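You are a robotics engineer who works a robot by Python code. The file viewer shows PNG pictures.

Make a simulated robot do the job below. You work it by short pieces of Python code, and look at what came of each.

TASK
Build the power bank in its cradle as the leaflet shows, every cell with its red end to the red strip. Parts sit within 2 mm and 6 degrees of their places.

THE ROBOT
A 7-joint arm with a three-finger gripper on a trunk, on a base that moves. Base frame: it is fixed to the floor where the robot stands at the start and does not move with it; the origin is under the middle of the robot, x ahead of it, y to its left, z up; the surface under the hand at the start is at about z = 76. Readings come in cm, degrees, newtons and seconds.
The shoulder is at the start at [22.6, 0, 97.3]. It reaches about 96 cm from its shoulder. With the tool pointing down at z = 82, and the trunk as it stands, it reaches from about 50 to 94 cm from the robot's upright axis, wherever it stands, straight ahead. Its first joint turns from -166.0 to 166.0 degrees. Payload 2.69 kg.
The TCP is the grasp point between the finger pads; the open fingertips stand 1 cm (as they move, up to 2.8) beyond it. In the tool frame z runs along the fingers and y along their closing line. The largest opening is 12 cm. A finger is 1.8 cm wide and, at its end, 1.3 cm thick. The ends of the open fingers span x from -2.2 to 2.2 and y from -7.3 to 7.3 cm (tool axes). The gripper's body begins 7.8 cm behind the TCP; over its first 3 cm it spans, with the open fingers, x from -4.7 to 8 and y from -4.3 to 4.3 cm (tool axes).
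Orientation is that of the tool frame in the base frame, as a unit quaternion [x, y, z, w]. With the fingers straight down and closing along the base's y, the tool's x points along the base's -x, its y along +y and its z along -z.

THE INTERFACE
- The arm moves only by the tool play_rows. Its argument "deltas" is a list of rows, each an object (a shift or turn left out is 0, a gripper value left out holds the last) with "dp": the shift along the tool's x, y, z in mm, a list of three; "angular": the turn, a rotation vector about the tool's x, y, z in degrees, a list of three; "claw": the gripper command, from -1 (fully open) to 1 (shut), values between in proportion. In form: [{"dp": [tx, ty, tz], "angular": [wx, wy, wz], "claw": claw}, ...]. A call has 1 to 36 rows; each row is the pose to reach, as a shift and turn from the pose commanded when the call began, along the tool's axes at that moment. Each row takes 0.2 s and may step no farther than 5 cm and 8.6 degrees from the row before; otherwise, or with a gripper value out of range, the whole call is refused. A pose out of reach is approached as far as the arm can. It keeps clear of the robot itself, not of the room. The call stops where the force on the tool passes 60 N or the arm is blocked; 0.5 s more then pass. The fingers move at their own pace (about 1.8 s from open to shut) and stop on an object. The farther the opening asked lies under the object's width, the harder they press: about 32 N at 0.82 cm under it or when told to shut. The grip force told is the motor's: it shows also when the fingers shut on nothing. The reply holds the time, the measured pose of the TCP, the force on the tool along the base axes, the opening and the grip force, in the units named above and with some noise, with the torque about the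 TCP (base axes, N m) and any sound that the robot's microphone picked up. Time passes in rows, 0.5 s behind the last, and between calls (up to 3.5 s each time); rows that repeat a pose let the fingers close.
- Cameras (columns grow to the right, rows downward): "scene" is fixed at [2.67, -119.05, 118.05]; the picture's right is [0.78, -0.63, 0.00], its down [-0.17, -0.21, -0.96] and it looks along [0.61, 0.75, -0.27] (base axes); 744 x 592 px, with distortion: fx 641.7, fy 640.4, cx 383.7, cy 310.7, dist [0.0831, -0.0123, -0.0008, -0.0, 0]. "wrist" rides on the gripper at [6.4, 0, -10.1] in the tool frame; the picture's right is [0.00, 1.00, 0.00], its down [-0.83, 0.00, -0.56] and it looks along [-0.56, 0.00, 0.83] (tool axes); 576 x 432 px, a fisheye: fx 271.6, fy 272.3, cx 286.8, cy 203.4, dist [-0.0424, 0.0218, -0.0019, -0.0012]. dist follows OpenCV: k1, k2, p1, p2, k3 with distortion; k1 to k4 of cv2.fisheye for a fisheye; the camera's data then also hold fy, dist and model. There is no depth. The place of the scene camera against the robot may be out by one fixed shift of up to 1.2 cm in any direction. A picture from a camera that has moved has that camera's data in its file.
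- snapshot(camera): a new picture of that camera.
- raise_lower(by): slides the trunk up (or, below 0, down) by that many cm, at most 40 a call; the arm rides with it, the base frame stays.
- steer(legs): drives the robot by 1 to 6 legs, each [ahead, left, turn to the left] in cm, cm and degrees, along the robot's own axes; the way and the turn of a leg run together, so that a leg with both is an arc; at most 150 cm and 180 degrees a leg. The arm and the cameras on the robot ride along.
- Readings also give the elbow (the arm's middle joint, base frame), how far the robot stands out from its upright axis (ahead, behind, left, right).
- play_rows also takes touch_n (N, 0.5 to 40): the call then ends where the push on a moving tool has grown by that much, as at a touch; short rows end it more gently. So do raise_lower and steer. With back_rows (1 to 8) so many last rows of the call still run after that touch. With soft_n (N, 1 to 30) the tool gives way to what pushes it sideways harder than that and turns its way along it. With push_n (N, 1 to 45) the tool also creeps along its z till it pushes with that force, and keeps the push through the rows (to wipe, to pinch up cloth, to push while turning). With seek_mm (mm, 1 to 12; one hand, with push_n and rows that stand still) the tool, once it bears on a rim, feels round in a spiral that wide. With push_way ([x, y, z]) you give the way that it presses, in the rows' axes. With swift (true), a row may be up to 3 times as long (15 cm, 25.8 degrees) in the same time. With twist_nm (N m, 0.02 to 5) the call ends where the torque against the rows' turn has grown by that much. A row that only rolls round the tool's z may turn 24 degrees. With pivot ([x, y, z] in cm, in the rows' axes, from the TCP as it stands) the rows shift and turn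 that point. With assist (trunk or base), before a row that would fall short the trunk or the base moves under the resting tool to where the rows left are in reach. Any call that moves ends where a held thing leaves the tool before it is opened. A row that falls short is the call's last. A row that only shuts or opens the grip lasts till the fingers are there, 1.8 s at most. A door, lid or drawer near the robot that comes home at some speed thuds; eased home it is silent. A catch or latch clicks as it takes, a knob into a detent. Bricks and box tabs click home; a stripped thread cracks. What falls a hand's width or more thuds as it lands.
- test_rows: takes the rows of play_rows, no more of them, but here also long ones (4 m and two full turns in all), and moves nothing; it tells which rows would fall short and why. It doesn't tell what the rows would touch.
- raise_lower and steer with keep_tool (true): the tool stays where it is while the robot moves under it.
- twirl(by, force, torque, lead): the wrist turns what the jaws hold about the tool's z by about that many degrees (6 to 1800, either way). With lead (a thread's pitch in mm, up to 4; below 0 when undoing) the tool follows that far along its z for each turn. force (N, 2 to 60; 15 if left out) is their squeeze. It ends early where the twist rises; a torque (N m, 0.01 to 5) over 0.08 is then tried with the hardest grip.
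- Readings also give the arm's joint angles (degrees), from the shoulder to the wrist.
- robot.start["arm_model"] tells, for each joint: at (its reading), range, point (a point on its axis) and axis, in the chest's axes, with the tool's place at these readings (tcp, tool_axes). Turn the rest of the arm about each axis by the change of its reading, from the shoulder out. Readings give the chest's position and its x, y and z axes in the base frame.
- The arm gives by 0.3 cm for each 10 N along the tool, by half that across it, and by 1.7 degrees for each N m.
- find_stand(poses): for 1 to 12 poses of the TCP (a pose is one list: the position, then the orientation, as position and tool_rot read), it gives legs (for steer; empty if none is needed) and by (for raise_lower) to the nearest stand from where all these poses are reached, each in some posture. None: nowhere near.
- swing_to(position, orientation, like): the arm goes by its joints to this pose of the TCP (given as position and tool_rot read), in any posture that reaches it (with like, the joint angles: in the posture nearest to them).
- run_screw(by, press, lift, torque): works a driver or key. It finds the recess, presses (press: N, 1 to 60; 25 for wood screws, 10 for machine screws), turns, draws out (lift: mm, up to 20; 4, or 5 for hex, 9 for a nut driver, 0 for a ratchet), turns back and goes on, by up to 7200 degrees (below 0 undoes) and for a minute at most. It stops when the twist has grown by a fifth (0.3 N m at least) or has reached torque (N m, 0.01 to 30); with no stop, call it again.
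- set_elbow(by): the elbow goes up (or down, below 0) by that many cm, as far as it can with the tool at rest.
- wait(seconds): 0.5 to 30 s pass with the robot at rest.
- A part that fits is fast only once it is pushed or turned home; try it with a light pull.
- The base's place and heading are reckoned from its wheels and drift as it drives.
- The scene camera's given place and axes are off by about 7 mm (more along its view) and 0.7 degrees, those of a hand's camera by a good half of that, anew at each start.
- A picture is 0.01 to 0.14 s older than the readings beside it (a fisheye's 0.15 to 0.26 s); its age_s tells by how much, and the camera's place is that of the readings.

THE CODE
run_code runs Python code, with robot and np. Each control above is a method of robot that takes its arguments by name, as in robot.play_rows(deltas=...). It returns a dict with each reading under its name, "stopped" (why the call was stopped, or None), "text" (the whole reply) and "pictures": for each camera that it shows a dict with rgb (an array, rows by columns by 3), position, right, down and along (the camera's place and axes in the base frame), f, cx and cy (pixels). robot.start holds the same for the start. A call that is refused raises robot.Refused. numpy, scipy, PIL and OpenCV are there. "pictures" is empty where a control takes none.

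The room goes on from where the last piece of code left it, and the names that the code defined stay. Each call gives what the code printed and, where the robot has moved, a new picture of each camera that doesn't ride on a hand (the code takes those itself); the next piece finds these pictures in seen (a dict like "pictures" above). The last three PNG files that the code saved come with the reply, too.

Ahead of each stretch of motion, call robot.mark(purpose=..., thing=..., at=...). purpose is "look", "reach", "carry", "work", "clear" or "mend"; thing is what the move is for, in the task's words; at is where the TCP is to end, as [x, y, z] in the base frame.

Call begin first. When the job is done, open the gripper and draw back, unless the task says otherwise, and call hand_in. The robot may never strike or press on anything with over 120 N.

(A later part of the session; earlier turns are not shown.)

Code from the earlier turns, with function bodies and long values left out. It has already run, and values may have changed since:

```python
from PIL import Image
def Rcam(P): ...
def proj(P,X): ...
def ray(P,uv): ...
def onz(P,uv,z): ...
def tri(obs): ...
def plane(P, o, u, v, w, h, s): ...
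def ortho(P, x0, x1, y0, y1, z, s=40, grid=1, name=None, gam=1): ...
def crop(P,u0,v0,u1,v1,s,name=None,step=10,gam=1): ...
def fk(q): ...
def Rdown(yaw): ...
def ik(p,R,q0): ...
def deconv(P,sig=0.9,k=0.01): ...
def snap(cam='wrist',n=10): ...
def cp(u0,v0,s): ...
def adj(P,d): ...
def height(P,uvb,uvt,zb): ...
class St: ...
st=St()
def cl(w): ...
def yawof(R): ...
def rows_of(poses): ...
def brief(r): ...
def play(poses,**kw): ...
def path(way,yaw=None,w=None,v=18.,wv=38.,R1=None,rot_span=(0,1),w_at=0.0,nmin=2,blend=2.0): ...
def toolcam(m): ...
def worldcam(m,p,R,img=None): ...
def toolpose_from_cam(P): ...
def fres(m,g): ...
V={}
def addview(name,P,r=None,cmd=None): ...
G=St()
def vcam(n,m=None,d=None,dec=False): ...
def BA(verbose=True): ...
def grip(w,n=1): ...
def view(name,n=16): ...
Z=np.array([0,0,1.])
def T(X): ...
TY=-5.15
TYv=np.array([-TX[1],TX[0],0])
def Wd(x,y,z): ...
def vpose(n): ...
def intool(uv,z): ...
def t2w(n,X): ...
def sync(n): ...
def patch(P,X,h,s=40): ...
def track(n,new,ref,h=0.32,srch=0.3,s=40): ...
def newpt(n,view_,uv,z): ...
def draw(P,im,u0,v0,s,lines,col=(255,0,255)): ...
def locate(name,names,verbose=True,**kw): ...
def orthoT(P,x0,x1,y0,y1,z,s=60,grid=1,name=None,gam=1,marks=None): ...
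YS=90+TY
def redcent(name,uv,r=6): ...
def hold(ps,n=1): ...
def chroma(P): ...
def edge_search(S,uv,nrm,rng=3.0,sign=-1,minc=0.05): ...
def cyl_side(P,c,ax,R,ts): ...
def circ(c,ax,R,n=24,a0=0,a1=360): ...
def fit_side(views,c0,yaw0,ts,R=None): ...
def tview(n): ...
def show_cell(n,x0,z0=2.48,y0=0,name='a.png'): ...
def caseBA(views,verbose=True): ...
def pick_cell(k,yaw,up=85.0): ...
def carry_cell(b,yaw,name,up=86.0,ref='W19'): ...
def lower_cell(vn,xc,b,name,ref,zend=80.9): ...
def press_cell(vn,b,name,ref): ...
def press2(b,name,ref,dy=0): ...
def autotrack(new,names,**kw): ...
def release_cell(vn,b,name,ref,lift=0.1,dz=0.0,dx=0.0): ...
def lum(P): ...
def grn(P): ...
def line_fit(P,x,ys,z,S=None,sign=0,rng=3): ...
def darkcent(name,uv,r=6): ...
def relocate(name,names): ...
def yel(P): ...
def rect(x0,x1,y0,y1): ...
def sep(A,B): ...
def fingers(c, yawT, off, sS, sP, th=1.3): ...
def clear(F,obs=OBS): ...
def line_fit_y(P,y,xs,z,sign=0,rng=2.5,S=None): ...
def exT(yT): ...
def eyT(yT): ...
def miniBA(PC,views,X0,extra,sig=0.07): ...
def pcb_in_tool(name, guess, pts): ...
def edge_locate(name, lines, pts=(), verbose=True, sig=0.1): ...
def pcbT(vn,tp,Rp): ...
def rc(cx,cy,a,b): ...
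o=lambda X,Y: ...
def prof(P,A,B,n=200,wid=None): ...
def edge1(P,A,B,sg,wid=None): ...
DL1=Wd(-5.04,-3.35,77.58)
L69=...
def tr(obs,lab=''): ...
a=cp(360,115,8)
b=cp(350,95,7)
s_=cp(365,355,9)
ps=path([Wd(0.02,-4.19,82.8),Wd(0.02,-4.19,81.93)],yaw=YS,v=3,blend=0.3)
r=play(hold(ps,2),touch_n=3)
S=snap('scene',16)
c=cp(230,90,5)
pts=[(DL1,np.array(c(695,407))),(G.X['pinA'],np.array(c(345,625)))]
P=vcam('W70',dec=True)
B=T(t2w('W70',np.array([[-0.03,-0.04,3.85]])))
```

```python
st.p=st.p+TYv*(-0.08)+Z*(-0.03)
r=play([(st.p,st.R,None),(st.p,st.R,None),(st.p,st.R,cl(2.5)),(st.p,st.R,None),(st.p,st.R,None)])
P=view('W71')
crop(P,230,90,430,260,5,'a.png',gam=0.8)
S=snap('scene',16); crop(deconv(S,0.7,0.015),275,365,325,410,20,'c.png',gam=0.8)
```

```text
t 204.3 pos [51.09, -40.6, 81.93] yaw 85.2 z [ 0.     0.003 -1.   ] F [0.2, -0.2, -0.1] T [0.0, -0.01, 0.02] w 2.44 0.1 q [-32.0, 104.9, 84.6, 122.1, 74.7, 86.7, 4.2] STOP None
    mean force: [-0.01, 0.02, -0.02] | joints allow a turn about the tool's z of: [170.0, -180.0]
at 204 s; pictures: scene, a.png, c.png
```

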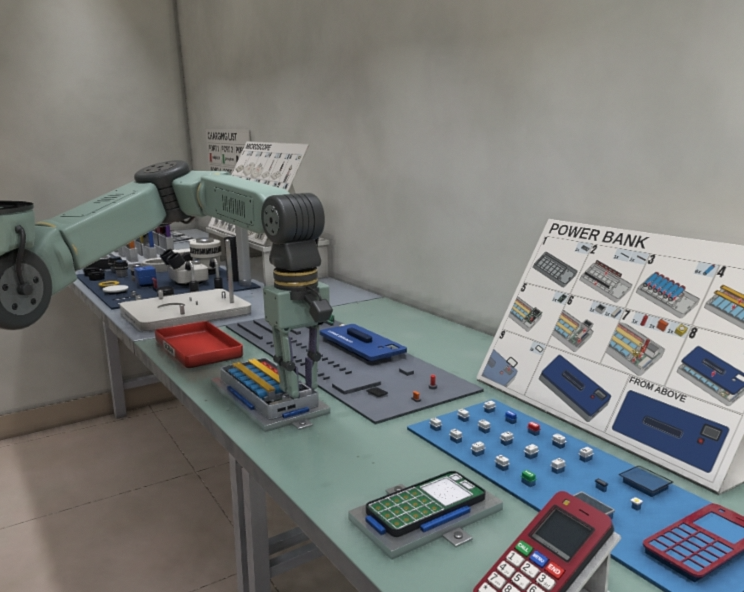

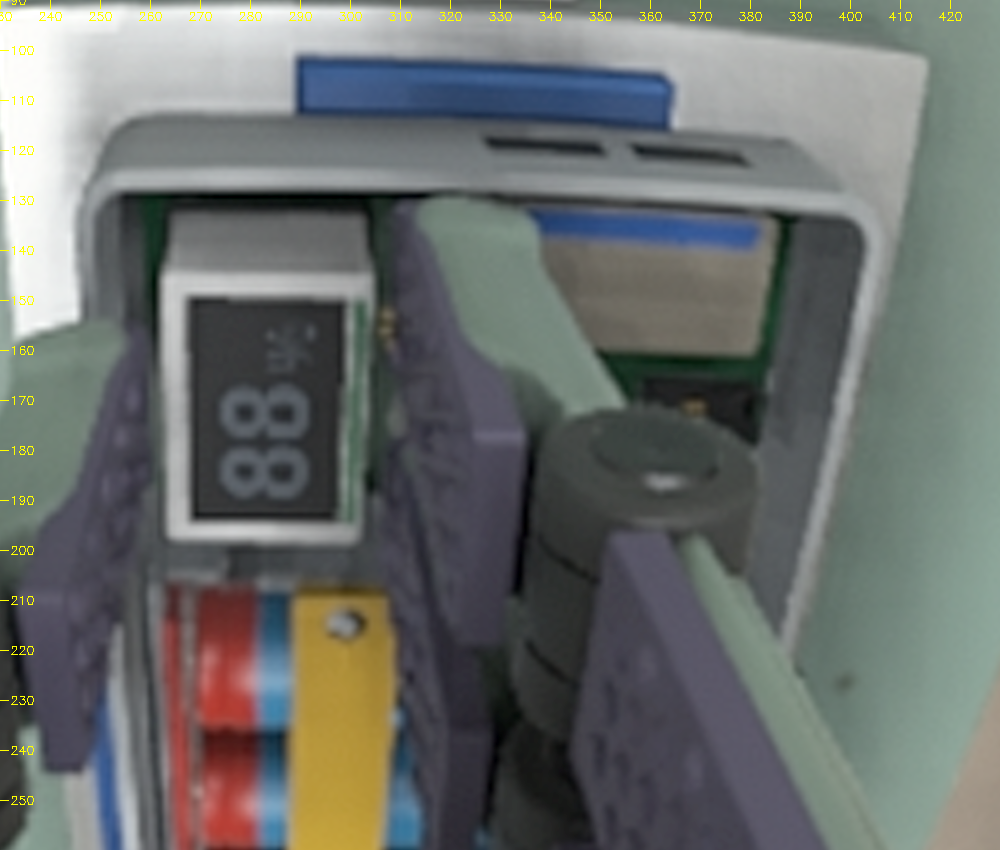

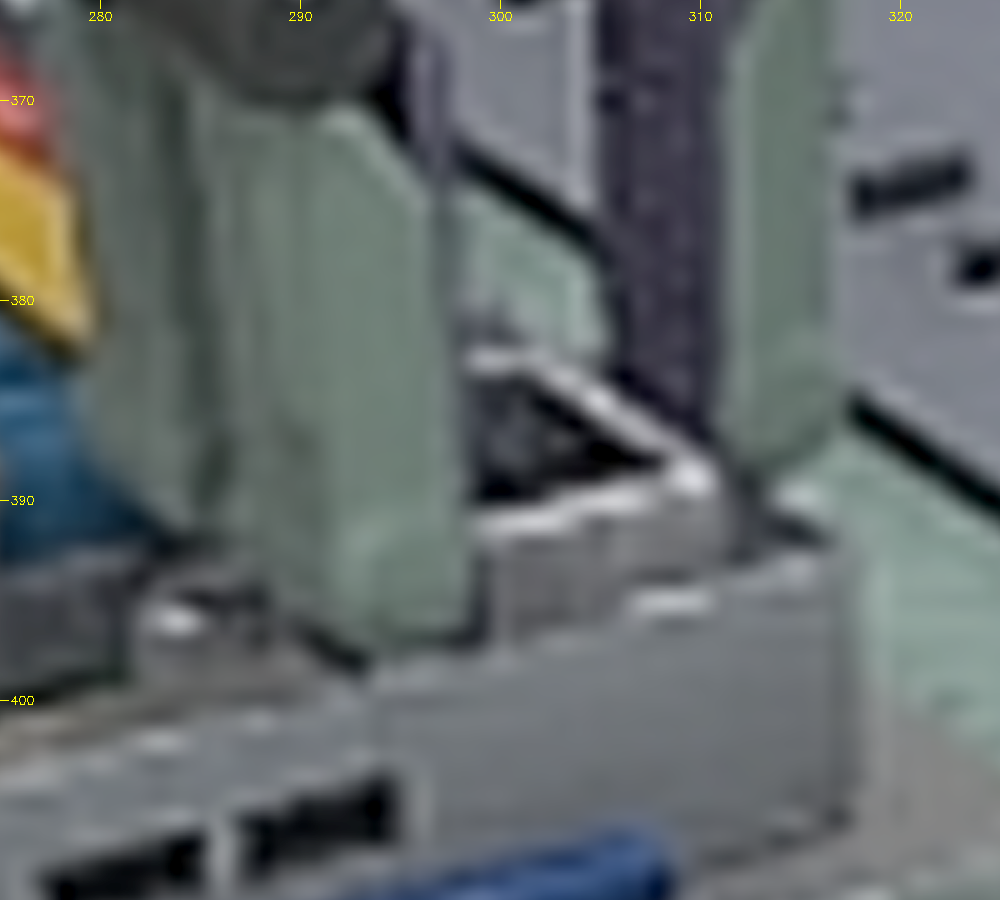

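```python
c=cp(230,90,5)
for k in ['p','R','d']: V['W71'][k]=V['W70'][k].copy()
P=vcam('W71')
for z in [79.4,79.5,79.6]: 
    X=T(onz(P,np.array([c(160,272),c(374,274),c(361,543),c(168,541)]),z)); print(z,X.mean(0).round(3),(X[2,1]+X[3,1]-X[0,1]-X[1,1]).round(3)/2)
sync('W71')
robot.mark(purpose='work',thing='display',at=list(map(float,Wd(1.85,-4.22,82.1))))
ps=path([Wd(0.0,-4.15,83.0),Wd(1.85,-4.22,83.0),Wd(1.85,-4.22,82.55)],yaw=YS,v=4,blend=0.3)
ps+=[(Wd(1.85,-4.22,z),Rdown(YS),None) for z in np.arange(82.42,81.4,-0.12)]
r=play(hold(ps,1),touch_n=16)
print(T(np.array(r['position'])),r['stopped'],[l for l in r['text'].split('\n') if 'heard' in l])
P=view('W72')
crop(P,230,90,430,260,5,'a.png',gam=0.8)
S=snap('scene',16); crop(deconv(S,0.7,0.015),275,365,325,410,20,'c.png',gam=0.8)
```

```text
79.4 [ 5.300e-02 -4.115e+00  7.940e+01] 3.0905
79.5 [ 5.100e-02 -4.168e+00  7.950e+01] 3.065
79.6 [ 5.000e-02 -4.221e+00  7.960e+01] 3.0395
t 207.9 pos [52.9, -40.83, 82.32] yaw 84.6 z [-0.004  0.004 -1.   ] F [-0.1, 0.7, 4.2] T [0.02, 0.09, -0.03] w 2.44 0.1 q [-31.2, 104.7, 84.9, 118.4, 74.3, 87.6, 7.7] STOP stopped in row 14: the force on the tool changed by as much as was asked; the commanded pose now lies on the row's line, as far along as the tool got
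    joints allow a turn about the tool's z of: [160.0, -180.0] | heard: snap | stopped in row 14: the force on the tool changed by as much as was asked; the commanded pose now lies on the row's line, as far along as the tool got
[[ 1.906 -4.21  82.32 ]] stopped in row 14: the force on the tool changed by as much as was asked; the commanded pose now lies on the row's line, as far along as the tool got ['heard: snap']
at 208 s; pictures: scene, a.png, c.png
```

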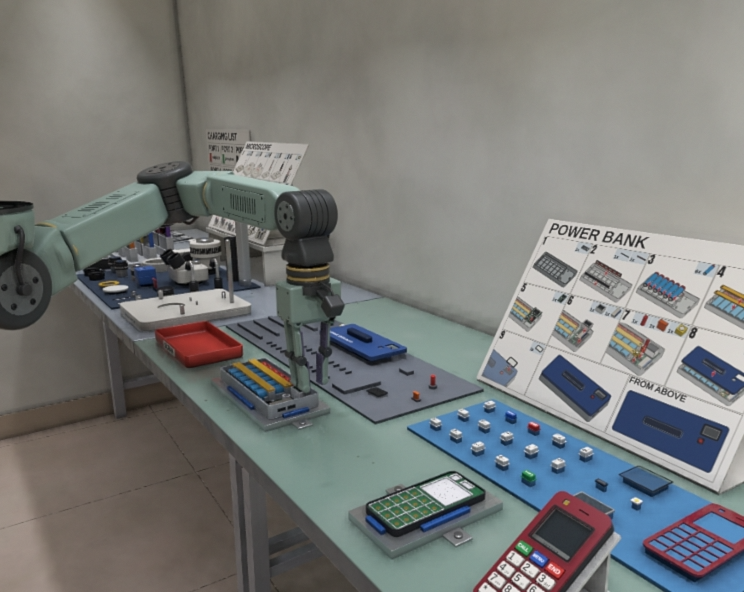

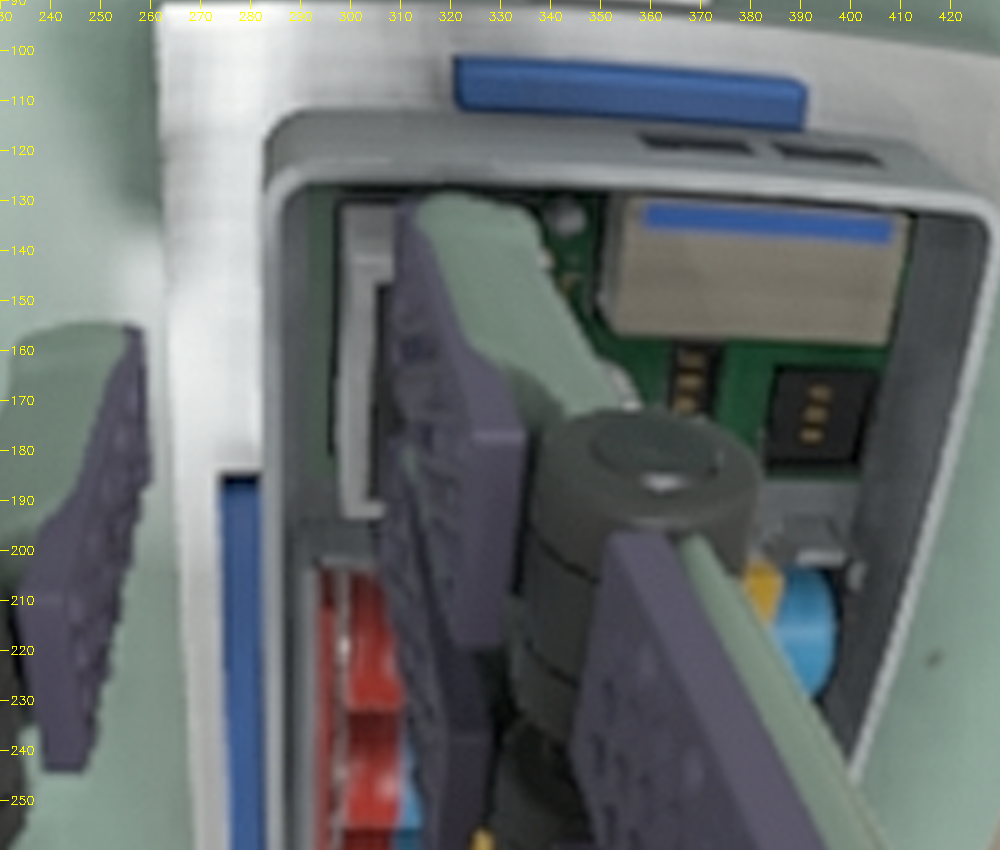

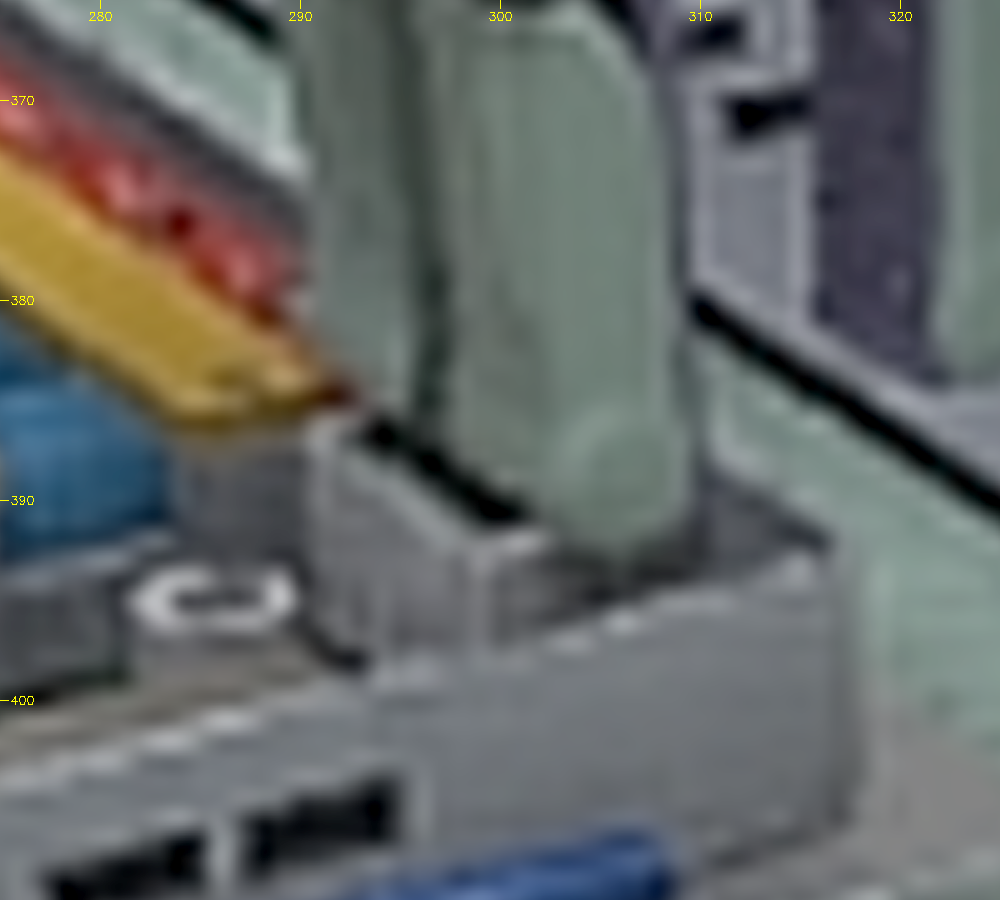

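```python
b=cp(350,95,7)
X=T(onz(vcam('W59'),np.array([b(676,180),b(727,175),b(724,313),b(672,317)]),77.6));print(X.round(2),X.mean(0))
a=cp(360,115,8)
X=T(onz(vcam('W66'),np.array([a(755,452),a(778,492),a(678,574),a(652,537)]),77.6));print(X.round(2),X.mean(0))
tgt=Wd(16.08,-12.97,81.6)
robot.mark(purpose='reach',thing='fuse',at=list(map(float,Wd(16.08,-12.97,80.05))))
p0=T(st.p)[0]
ps=path([Wd(p0[0],p0[1],84.0),Wd(16.08,-12.97,84.0),tgt],yaw=YS,w=1.6,w_at=0.15,blend=2.0)
r=play(hold(ps,2))
print(T(np.array(r['position'])),r['stopped'])
P=view('W73')
crop(P,240,110,340,210,9,'a.png')
S=snap('scene',16); crop(deconv(S,0.7,0.015),395,365,445,410,20,'c.png',gam=0.8)
crop(deconv(S,0.7,0.015),255,370,320,420,16,'b.png',gam=0.8)
```

```text
[[ 16.35 -12.92  77.6 ]
 [ 15.82 -12.92  77.6 ]
 [ 15.8  -11.66  77.6 ]
 [ 16.36 -11.69  77.6 ]] [ 16.08325 -12.29575  77.6    ]
[[ 16.31 -12.9   77.6 ]
 [ 15.78 -12.92  77.6 ]
 [ 15.76 -11.75  77.6 ]
 [ 16.29 -11.71  77.6 ]] [ 16.03475 -12.3175   77.6    ]
t 209.8 pos [66.32, -50.85, 81.55] yaw 84.6 z [ 0.003 -0.003 -1.   ] F [-0.2, -0.2, -0.4] T [-0.02, -0.01, -0.01] w 1.52 0.1 q [-9.6, 101.8, 91.9, 81.9, 78.1, 89.7, 23.1] STOP None
    mean force: [-0.15, 0.28, -0.51] | joints allow a turn about the tool's z of: [150.0, -200.0]
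[[ 16.171 -12.985  81.55 ]] None
at 210 s; pictures: scene, a.png, c.png, b.png
```

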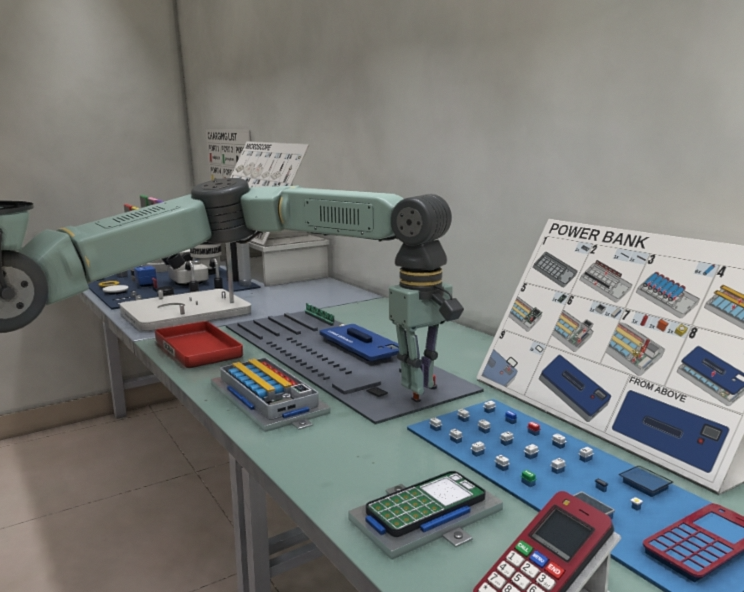

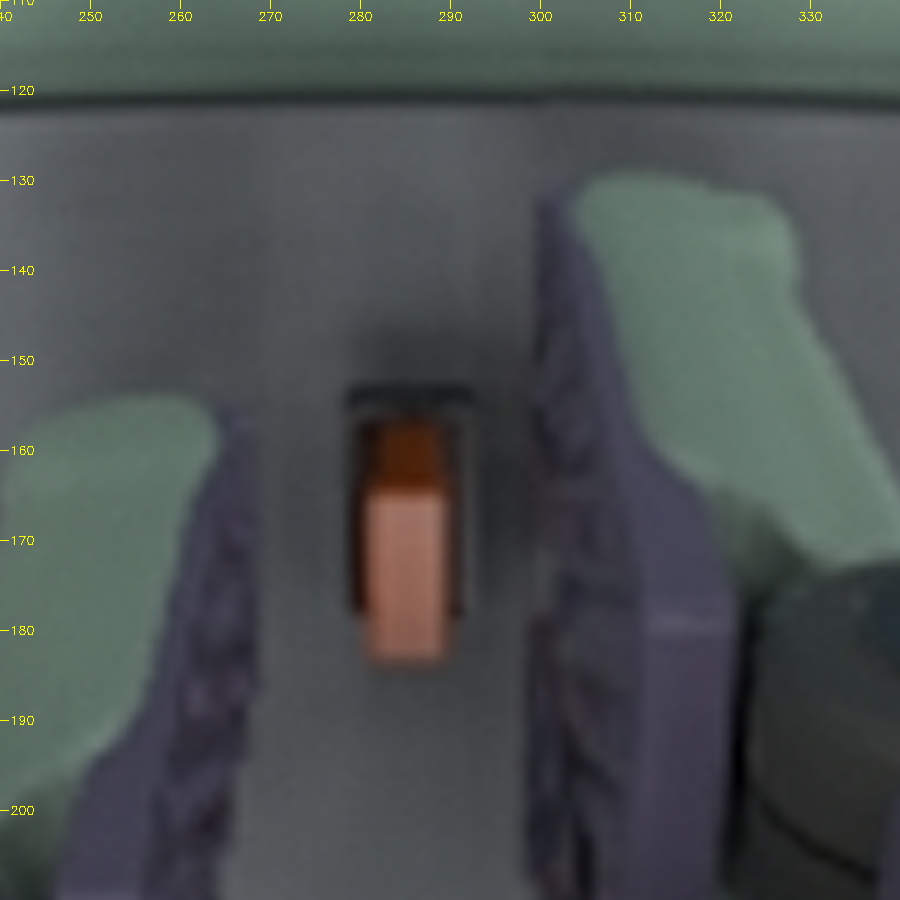

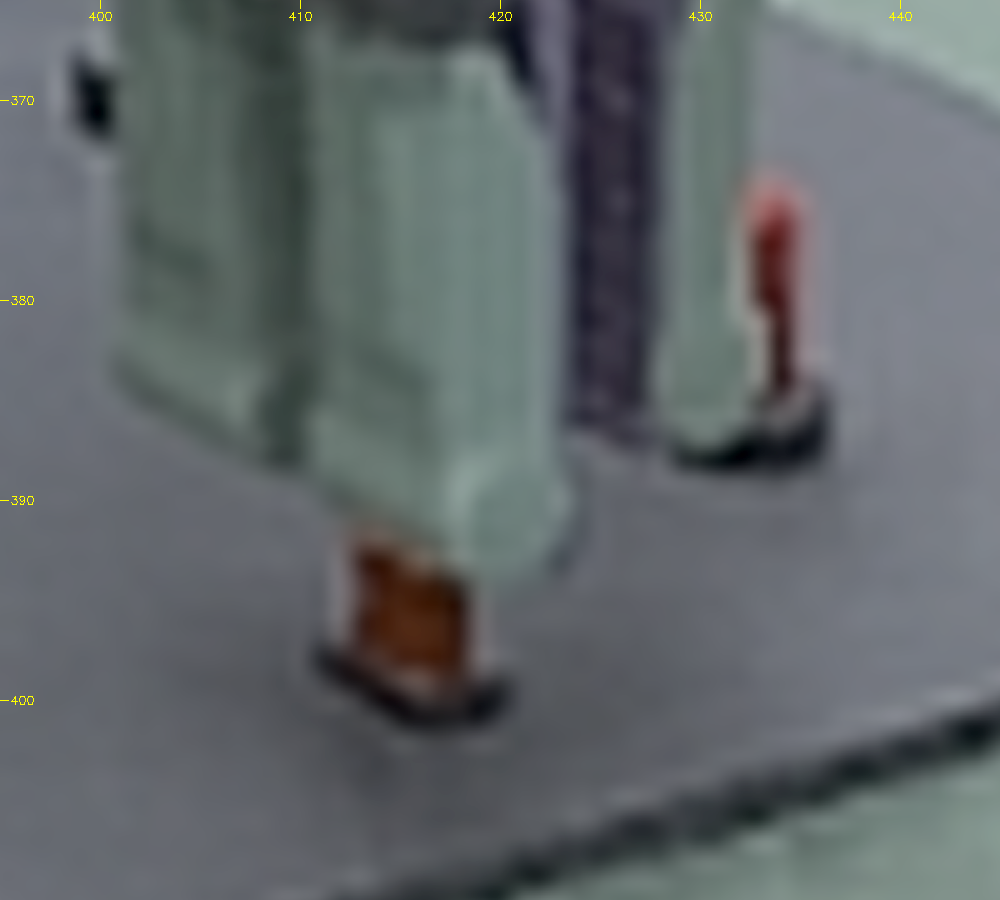

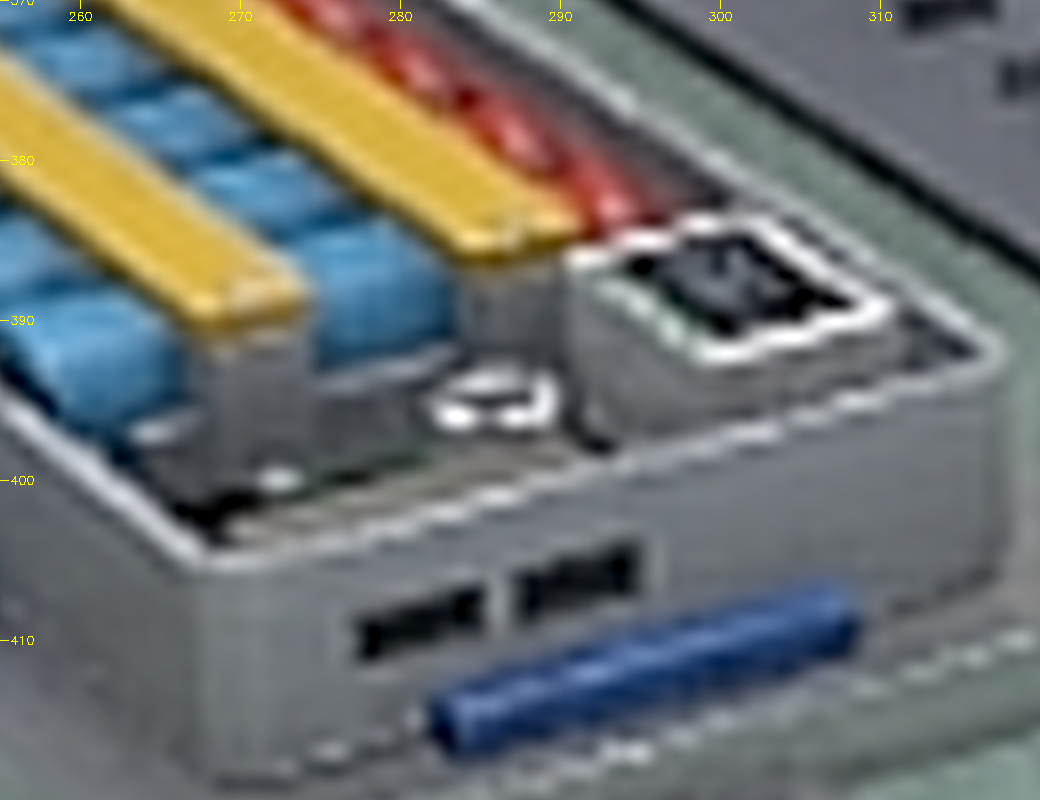

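```python
c=cp(240,110,9)
uvF=np.array([c(365,492),c(447,492),c(450,663),c(366,663)])
p,R=vpose('W73');print(T(p),yawof(R)-TY)
tr([('W73',uvF.mean(0)),('W59',cp(350,95,7)(700,245)),('W66',cp(360,115,8)(716,513))],'fuse')
tr([('W73',uvF.mean(0)),('S',cp(365,355,9)(456,332))],'fuse')
for z in [77.5,77.6,77.7]:
    X=intool(uvF,p[2]-z);print(z,X.mean(0).round(3),T(t2w('W73',X)).mean(0).round(3),round((X[0,0]+X[1,0]-X[2,0]-X[3,0])/2,3),round((X[1,1]+X[2,1]-X[0,1]-X[3,1])/2,3))
print('holder near edge bottom/top, inner',[T(onz(vcam('W73'),np.array([c(408,v)]),z))[0].round(2) for v,z in [(384,76.2),(403,76.5),(418,76.5)]])
```

```text
[[ 16.061 -13.074  81.537]] 89.8680797714123
fuse [ 16.04 -12.3   77.59] [[-0.4, -0.4], [0.5, 0.1], [-0.3, 0.1]]
fuse [ 16.08 -12.31  77.52] [[-1.0, -1.2], [-0.5, -0.2]]
77.5 [-0.875  0.048  4.037] [ 16.022 -12.212  77.497] 1.224 0.525
77.6 [-0.822  0.048  3.937] [ 16.021 -12.265  77.598] 1.215 0.521
77.7 [-0.769  0.049  3.837] [ 16.02  -12.318  77.697] 1.206 0.517
holder near edge bottom/top, inner [array([ 16.02, -13.  ,  76.2 ]), array([ 16.02, -12.99,  76.5 ]), array([ 16.02, -12.88,  76.5 ])]
at 210 s; pictures: none, as the robot has not moved
```

```python
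sync('W73')
tgt=Wd(16.02,-12.92,80.08)
ps=path([Wd(16.02,-12.92,81.0),tgt],yaw=YS,v=4,blend=0.4)
r=play(hold(ps,2),touch_n=4)
print(T(np.array(r['position'])),r['stopped'])
P=view('W74')
a=crop(P,250,130,320,210,10)
Image.fromarray(a).save('a.png')
```

```text
t 211.0 pos [66.18, -50.76, 80.07] yaw 84.6 z [-0.005  0.006 -1.   ] F [-0.5, 0.0, 0.1] T [0.01, 0.0, 0.01] w 1.52 0.1 q [-9.7, 100.8, 92.9, 82.2, 78.7, 89.0, 23.0] STOP None
    mean force: [0.22, 0.04, -0.29] | joints allow a turn about the tool's z of: [150.0, -200.0]
[[ 16.024 -12.908  80.07 ]] None
at 211 s; pictures: scene, a.png
```

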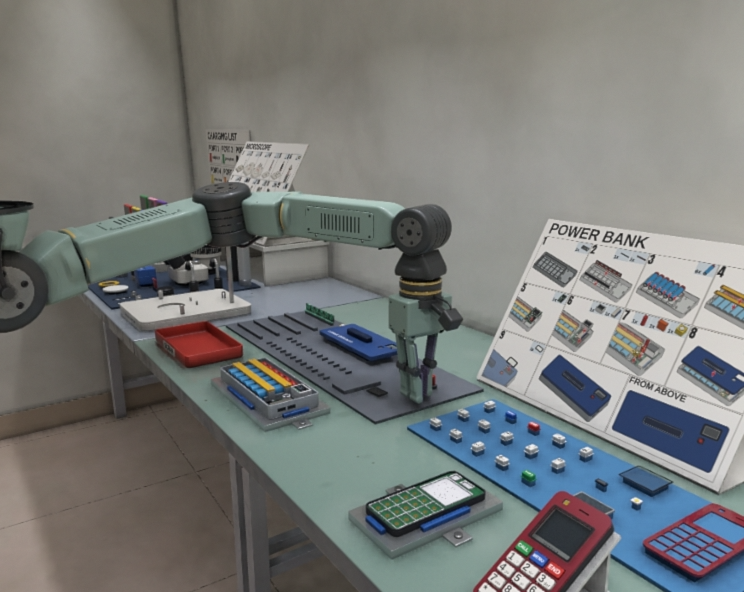

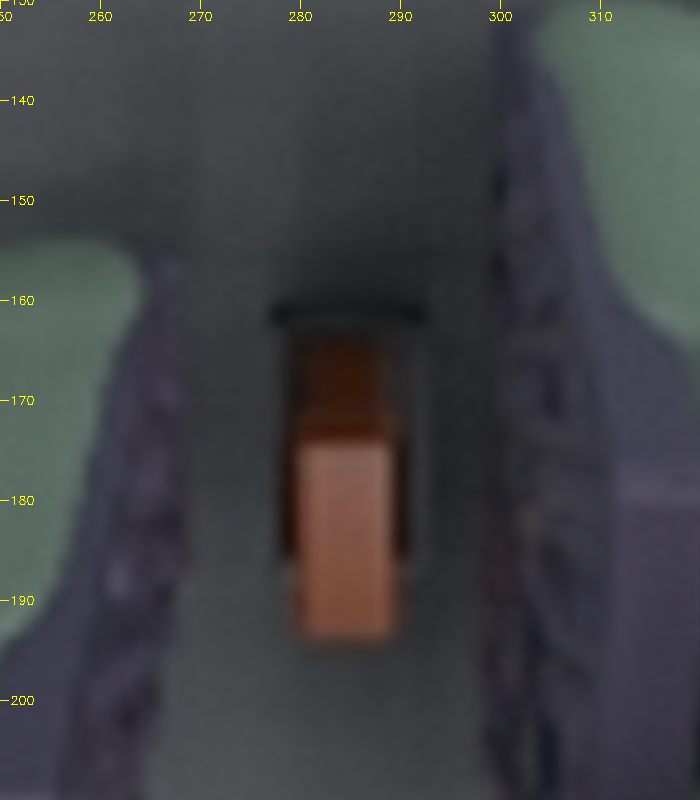

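```python
print(intool(np.array([[284.5,174.1],[284.5,194.2]]),2.49))
r=play([(st.p,st.R,cl(0.0)),(st.p,st.R,None)])
P=view('W75')
a=crop(P,250,130,320,210,10,gam=0.7)
Image.fromarray(a).save('a.png')
```

```text
[[-0.03851444  0.02137622  2.49      ]
 [-1.23330403  0.01683877  2.49      ]]
t 212.2 pos [66.18, -50.76, 80.07] yaw 84.6 z [-0.005  0.006 -1.   ] F [0.6, -0.6, 0.2] T [0.01, -0.01, -0.02] w 0.54 30.6 q [-9.7, 100.8, 92.9, 82.2, 78.7, 89.0, 23.0] STOP None
    mean force: [0.23, -0.23, 0.11] | joints allow a turn about the tool's z of: [150.0, -200.0]
at 212 s; pictures: scene, a.png
```

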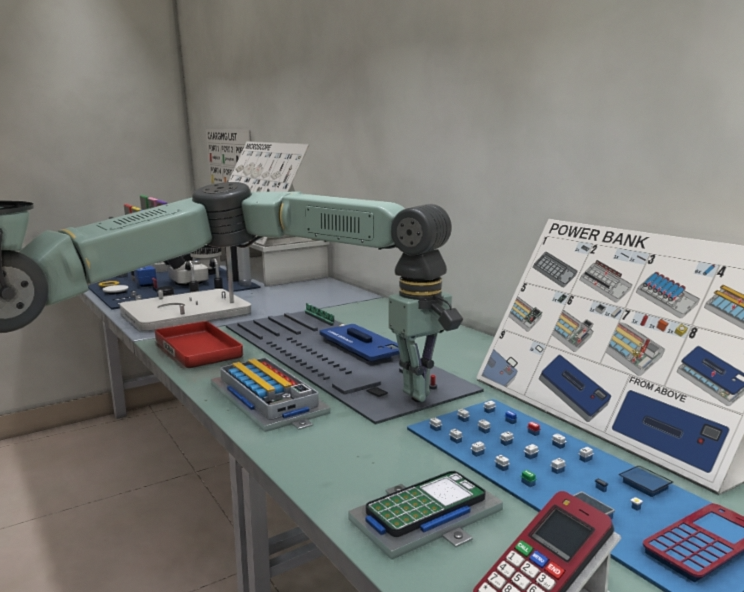

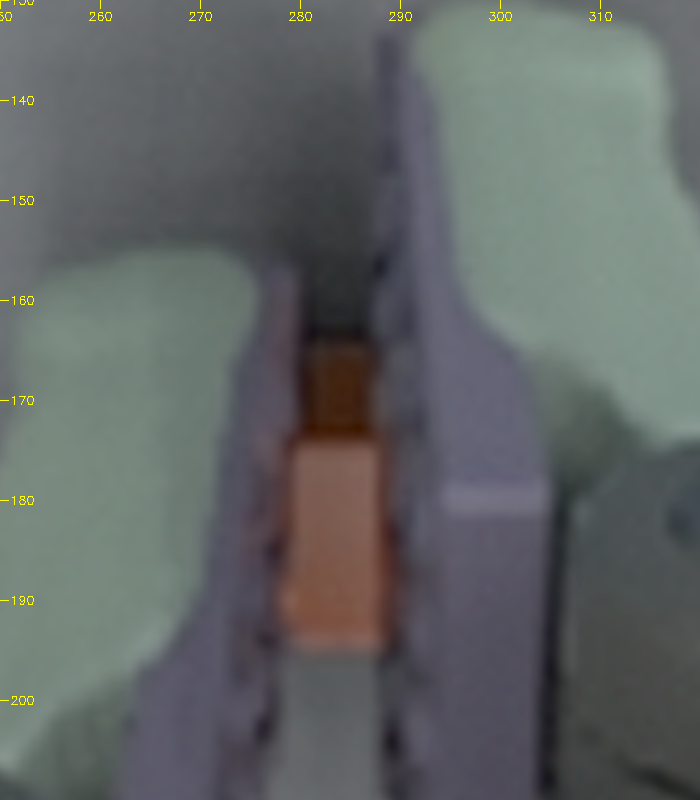

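```python
sync('W75')
robot.mark(purpose='carry',thing='fuse',at=list(map(float,Wd(-3.23,-4.09,81.45))))
p0=T(st.p)[0]
ps=path([Wd(p0[0],p0[1],84.8),Wd(-3.23,-4.09,84.8),Wd(-3.23,-4.09,82.5)],yaw=YS,blend=2.0,v=16)
r=play(hold(ps,2))
print(T(np.array(r['position'])),r['stopped'])
P=view('W76')
crop(P,200,100,380,250,6,'a.png',gam=0.7)
S=snap('scene',16); crop(deconv(S,0.7,0.015),255,370,320,420,16,'b.png',gam=0.8)
```

```text
t 214.9 pos [47.62, -40.17, 82.49] yaw 84.5 z [ 0.004  0.001 -1.   ] F [0.4, -0.4, -0.8] T [-0.01, 0.02, -0.02] w 0.54 30.5 q [-33.3, 106.3, 82.9, 127.6, 73.0, 85.7, 0.5] STOP None
    mean force: [0.07, -0.32, -0.3] | joints allow a turn about the tool's z of: [170.0, -180.0]
[[-3.412 -4.027 82.49 ]] None
at 215 s; pictures: scene, a.png, b.png
```

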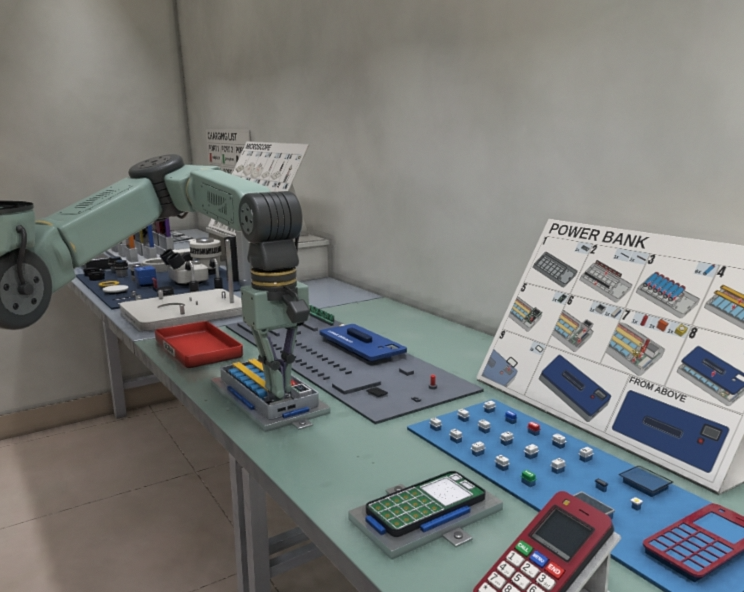

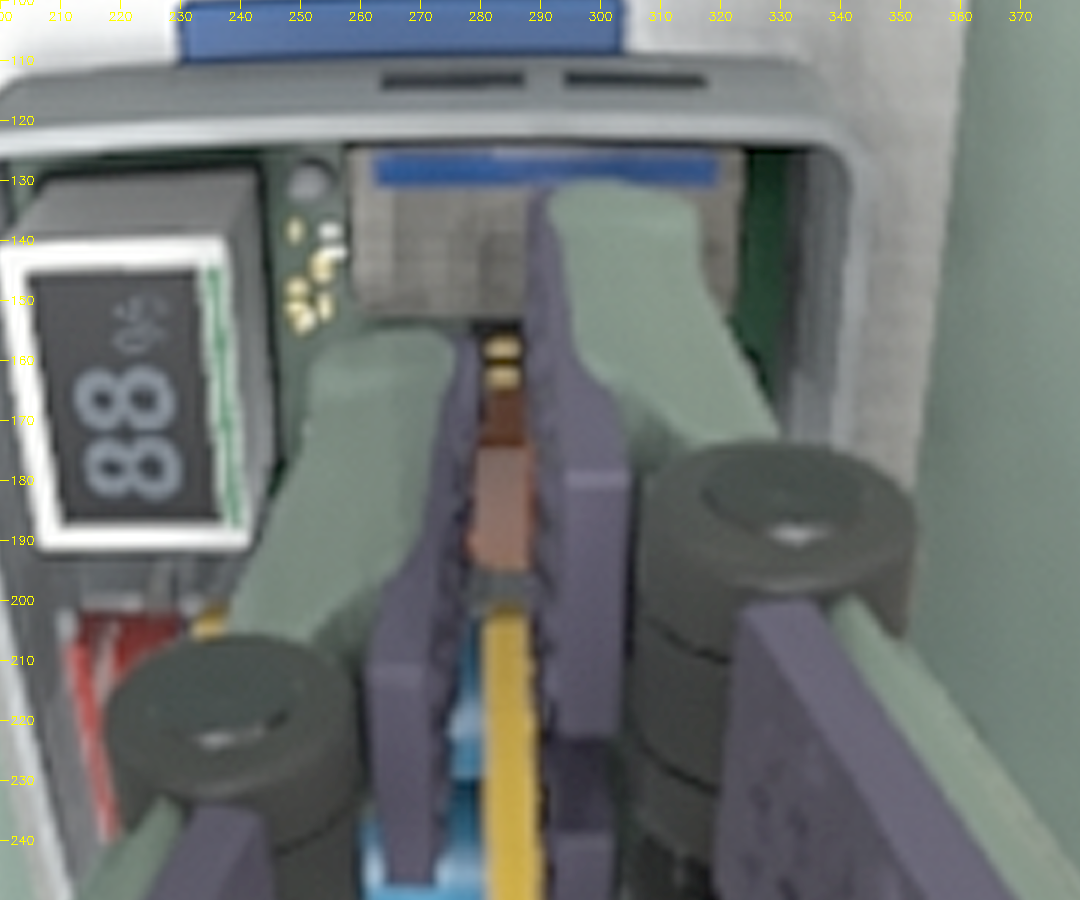

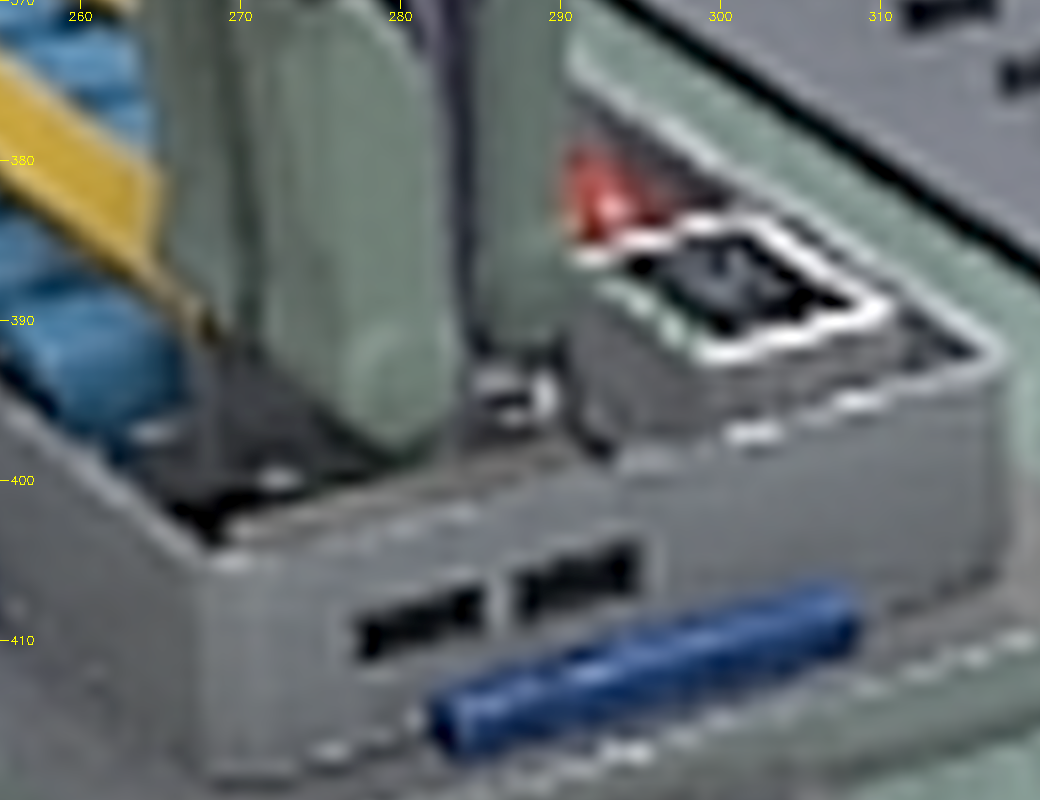

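```python
c=cp(200,100,6)
L76=[((-5.5,-6.385,79),(-2.5,-6.385,79),(0,1),lum,-1,8),((-2.2,-6.385,79),(1.0,-6.385,79),(0,1),lum,-1,8),
     ((-6.24,-5.7,79),(-6.24,-4.0,79),(1,0),lum,-1,6),((-3.05,-1.5,79.31),(-3.05,2,79.31),(1,0),yel,-1,8),((-3.05,2,79.31),(-3.05,9,79.31),(1,0),yel,-1,8),
     ((-3.45,-1.81,79.31),(-3.2,-1.81,79.31),(0,1),yel,1,4),((1.72,-1.5,79),(1.72,1.0,79),(1,0),lum,1,6)]
edge_locate('W76',L76,[],sig=0.15)
P=vcam('W76',dec=True)
print('dots',T(onz(P,np.array([c(503,347),c(503,376)]),77.58)))
print('pin h2',T(onz(P,np.array([c(310,182)]),77.9)))
X=intool(np.array([c(501,446),c(501,570)]),2.49);print(X, T(t2w('W76',X.mean(0)+[0,0,1.38])))
print('disp',T(onz(P,np.array([c(224,236),c(251,548),c(38,550)]),79.5)))
print('usb',T(onz(P,np.array([c(352,318),c(735,320)]),78.52)))
```

```text
W76 [(8, 0.12), (8, -0.02), (6, -0.14), (8, 0.18), (8, -0.02), (4, -0.14), (6, -0.01)] T [-3.305 -3.995 82.377] yaw 84.61 z [ 0.0041  0.     -1.    ] d [ 0.13  0.07 -0.09]
dots [[-3.249 -3.802 77.58 ]
 [-3.246 -3.489 77.58 ]]
pin h2 [[-1.511 -5.637 77.9  ]]
[[-0.05181911 -0.02906457  2.49      ]
 [-1.28307163 -0.03610108  2.49      ]] [[-3.253 -3.326 78.508]]
disp [[-0.995 -5.727 79.5  ]
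 [-0.972 -2.709 79.5  ]
 [ 1.072 -2.707 79.5  ]]
usb [[-1.907 -4.534 78.52 ]
 [-5.361 -4.515 78.52 ]]
at 215 s; pictures: none, as the robot has not moved
```

```python
sync('W76')
ps=path([Wd(-3.29,-4.12,82.3),Wd(-3.29,-4.12,82.1)],yaw=YS,v=2,blend=0.1)
ps+=[(Wd(-3.29,-4.12,z),Rdown(YS),None) for z in np.arange(81.95,81.1,-0.12)]
r=play(hold(ps,1),touch_n=3)
print(T(np.array(r['position'])),r['stopped'],[l for l in r['text'].split('\n') if 'heard' in l])
P=view('W77')
crop(P,200,100,380,250,6,'a.png',gam=0.7)
S=snap('scene',16); crop(deconv(S,0.7,0.015),255,370,320,420,16,'b.png',gam=0.8)
```

```text
t 217.5 pos [47.85, -40.28, 81.43] yaw 85.2 z [ 0.004  0.004 -1.   ] F [-0.2, 0.1, 0.1] T [0.01, -0.02, 0.03] w 0.54 30.5 q [-32.9, 105.8, 84.5, 127.8, 74.4, 84.8, -0.3] STOP stopped in row 10: the force on the tool changed by as much as was asked; the commanded pose now lies on the row's line, as far along as the tool got
    joints allow a turn about the tool's z of: [170.0, -170.0] | heard: snap | stopped in row 10: the force on the tool changed by as much as was asked; the commanded pose now lies on the row's line, as far along as the tool got
[[-3.173 -4.116 81.43 ]] stopped in row 10: the force on the tool changed by as much as was asked; the commanded pose now lies on the row's line, as far along as the tool got ['heard: snap']
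at 218 s; pictures: scene, a.png, b.png
```

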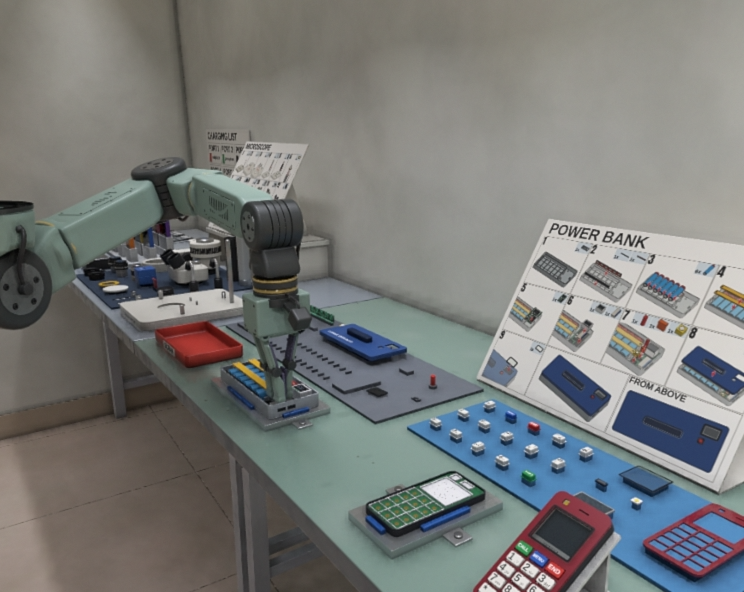

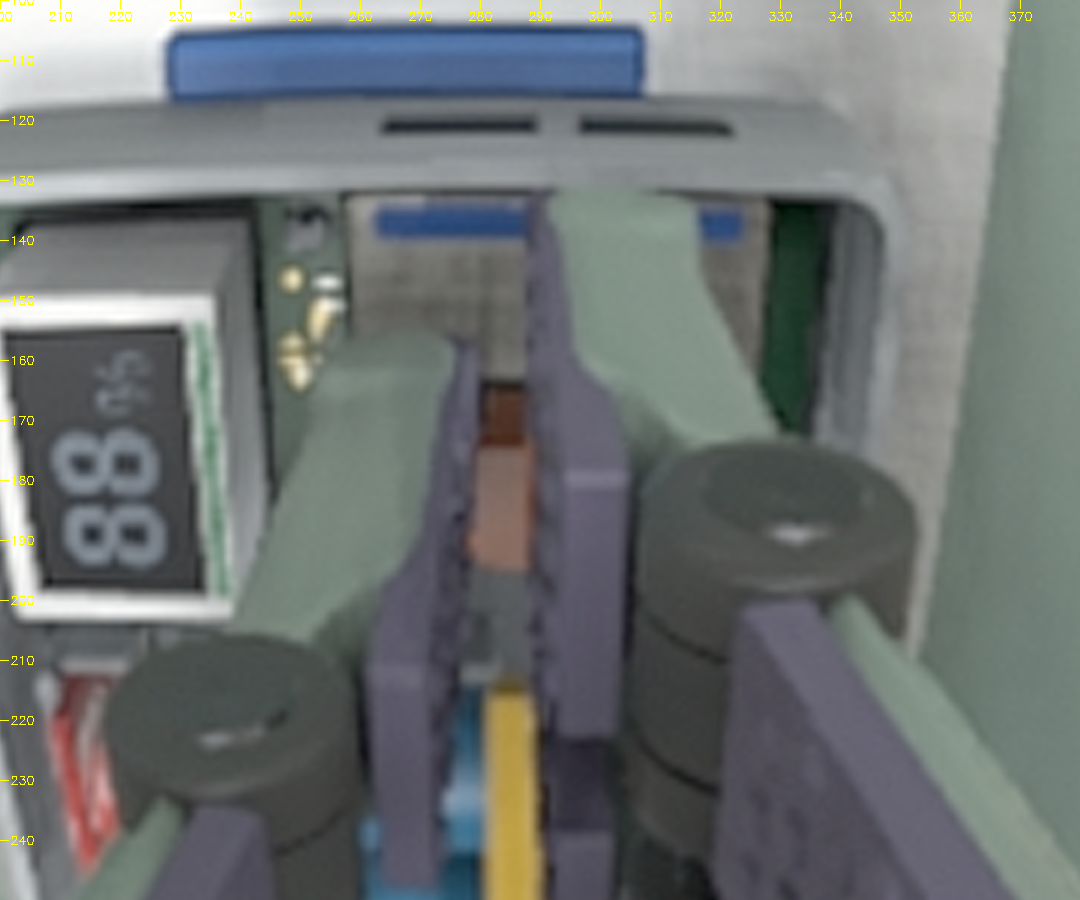

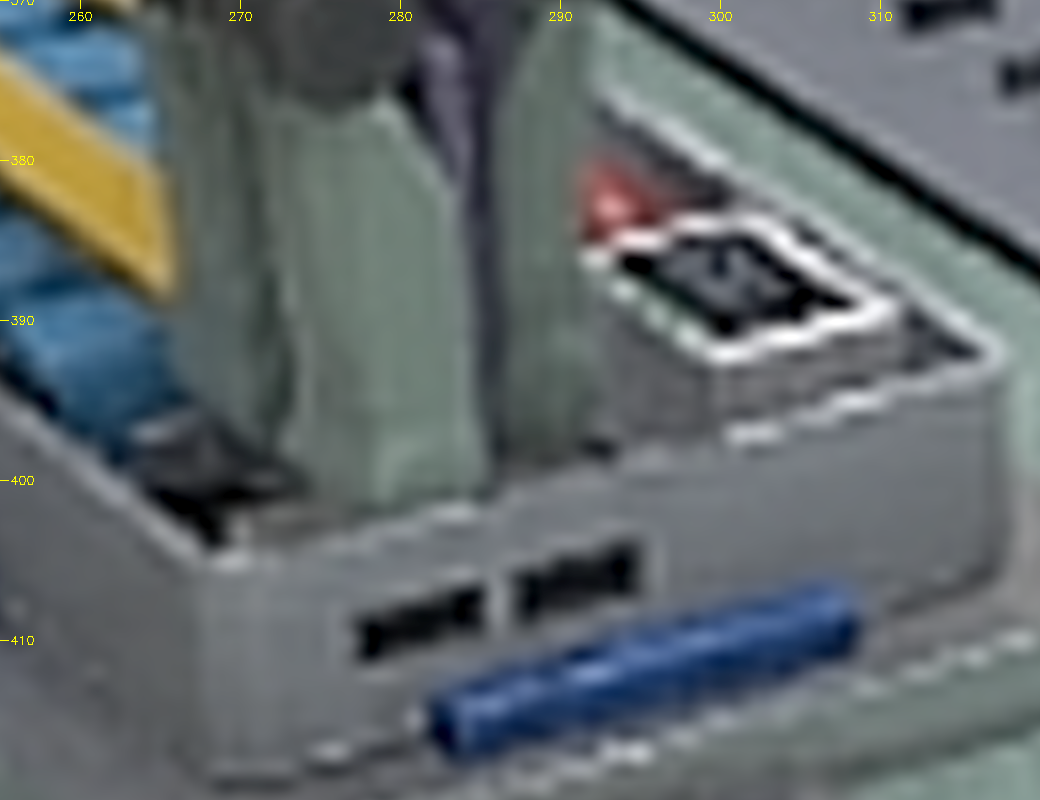

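```python
P=vcam('W43',dec=True);print(T(P['position']),yawof(vpose('W43')[1])-TY)
orthoT(P,20,31,20,33,77.22,s=70,name='a.png',gam=0.8)
crop(deconv(S,0.7,0.015),295,290,420,375,9,'b.png',gam=0.8)
```

```text
[[16.493 29.466 91.457]] 90.08680937499044
at 218 s; pictures: a.png, b.png
```

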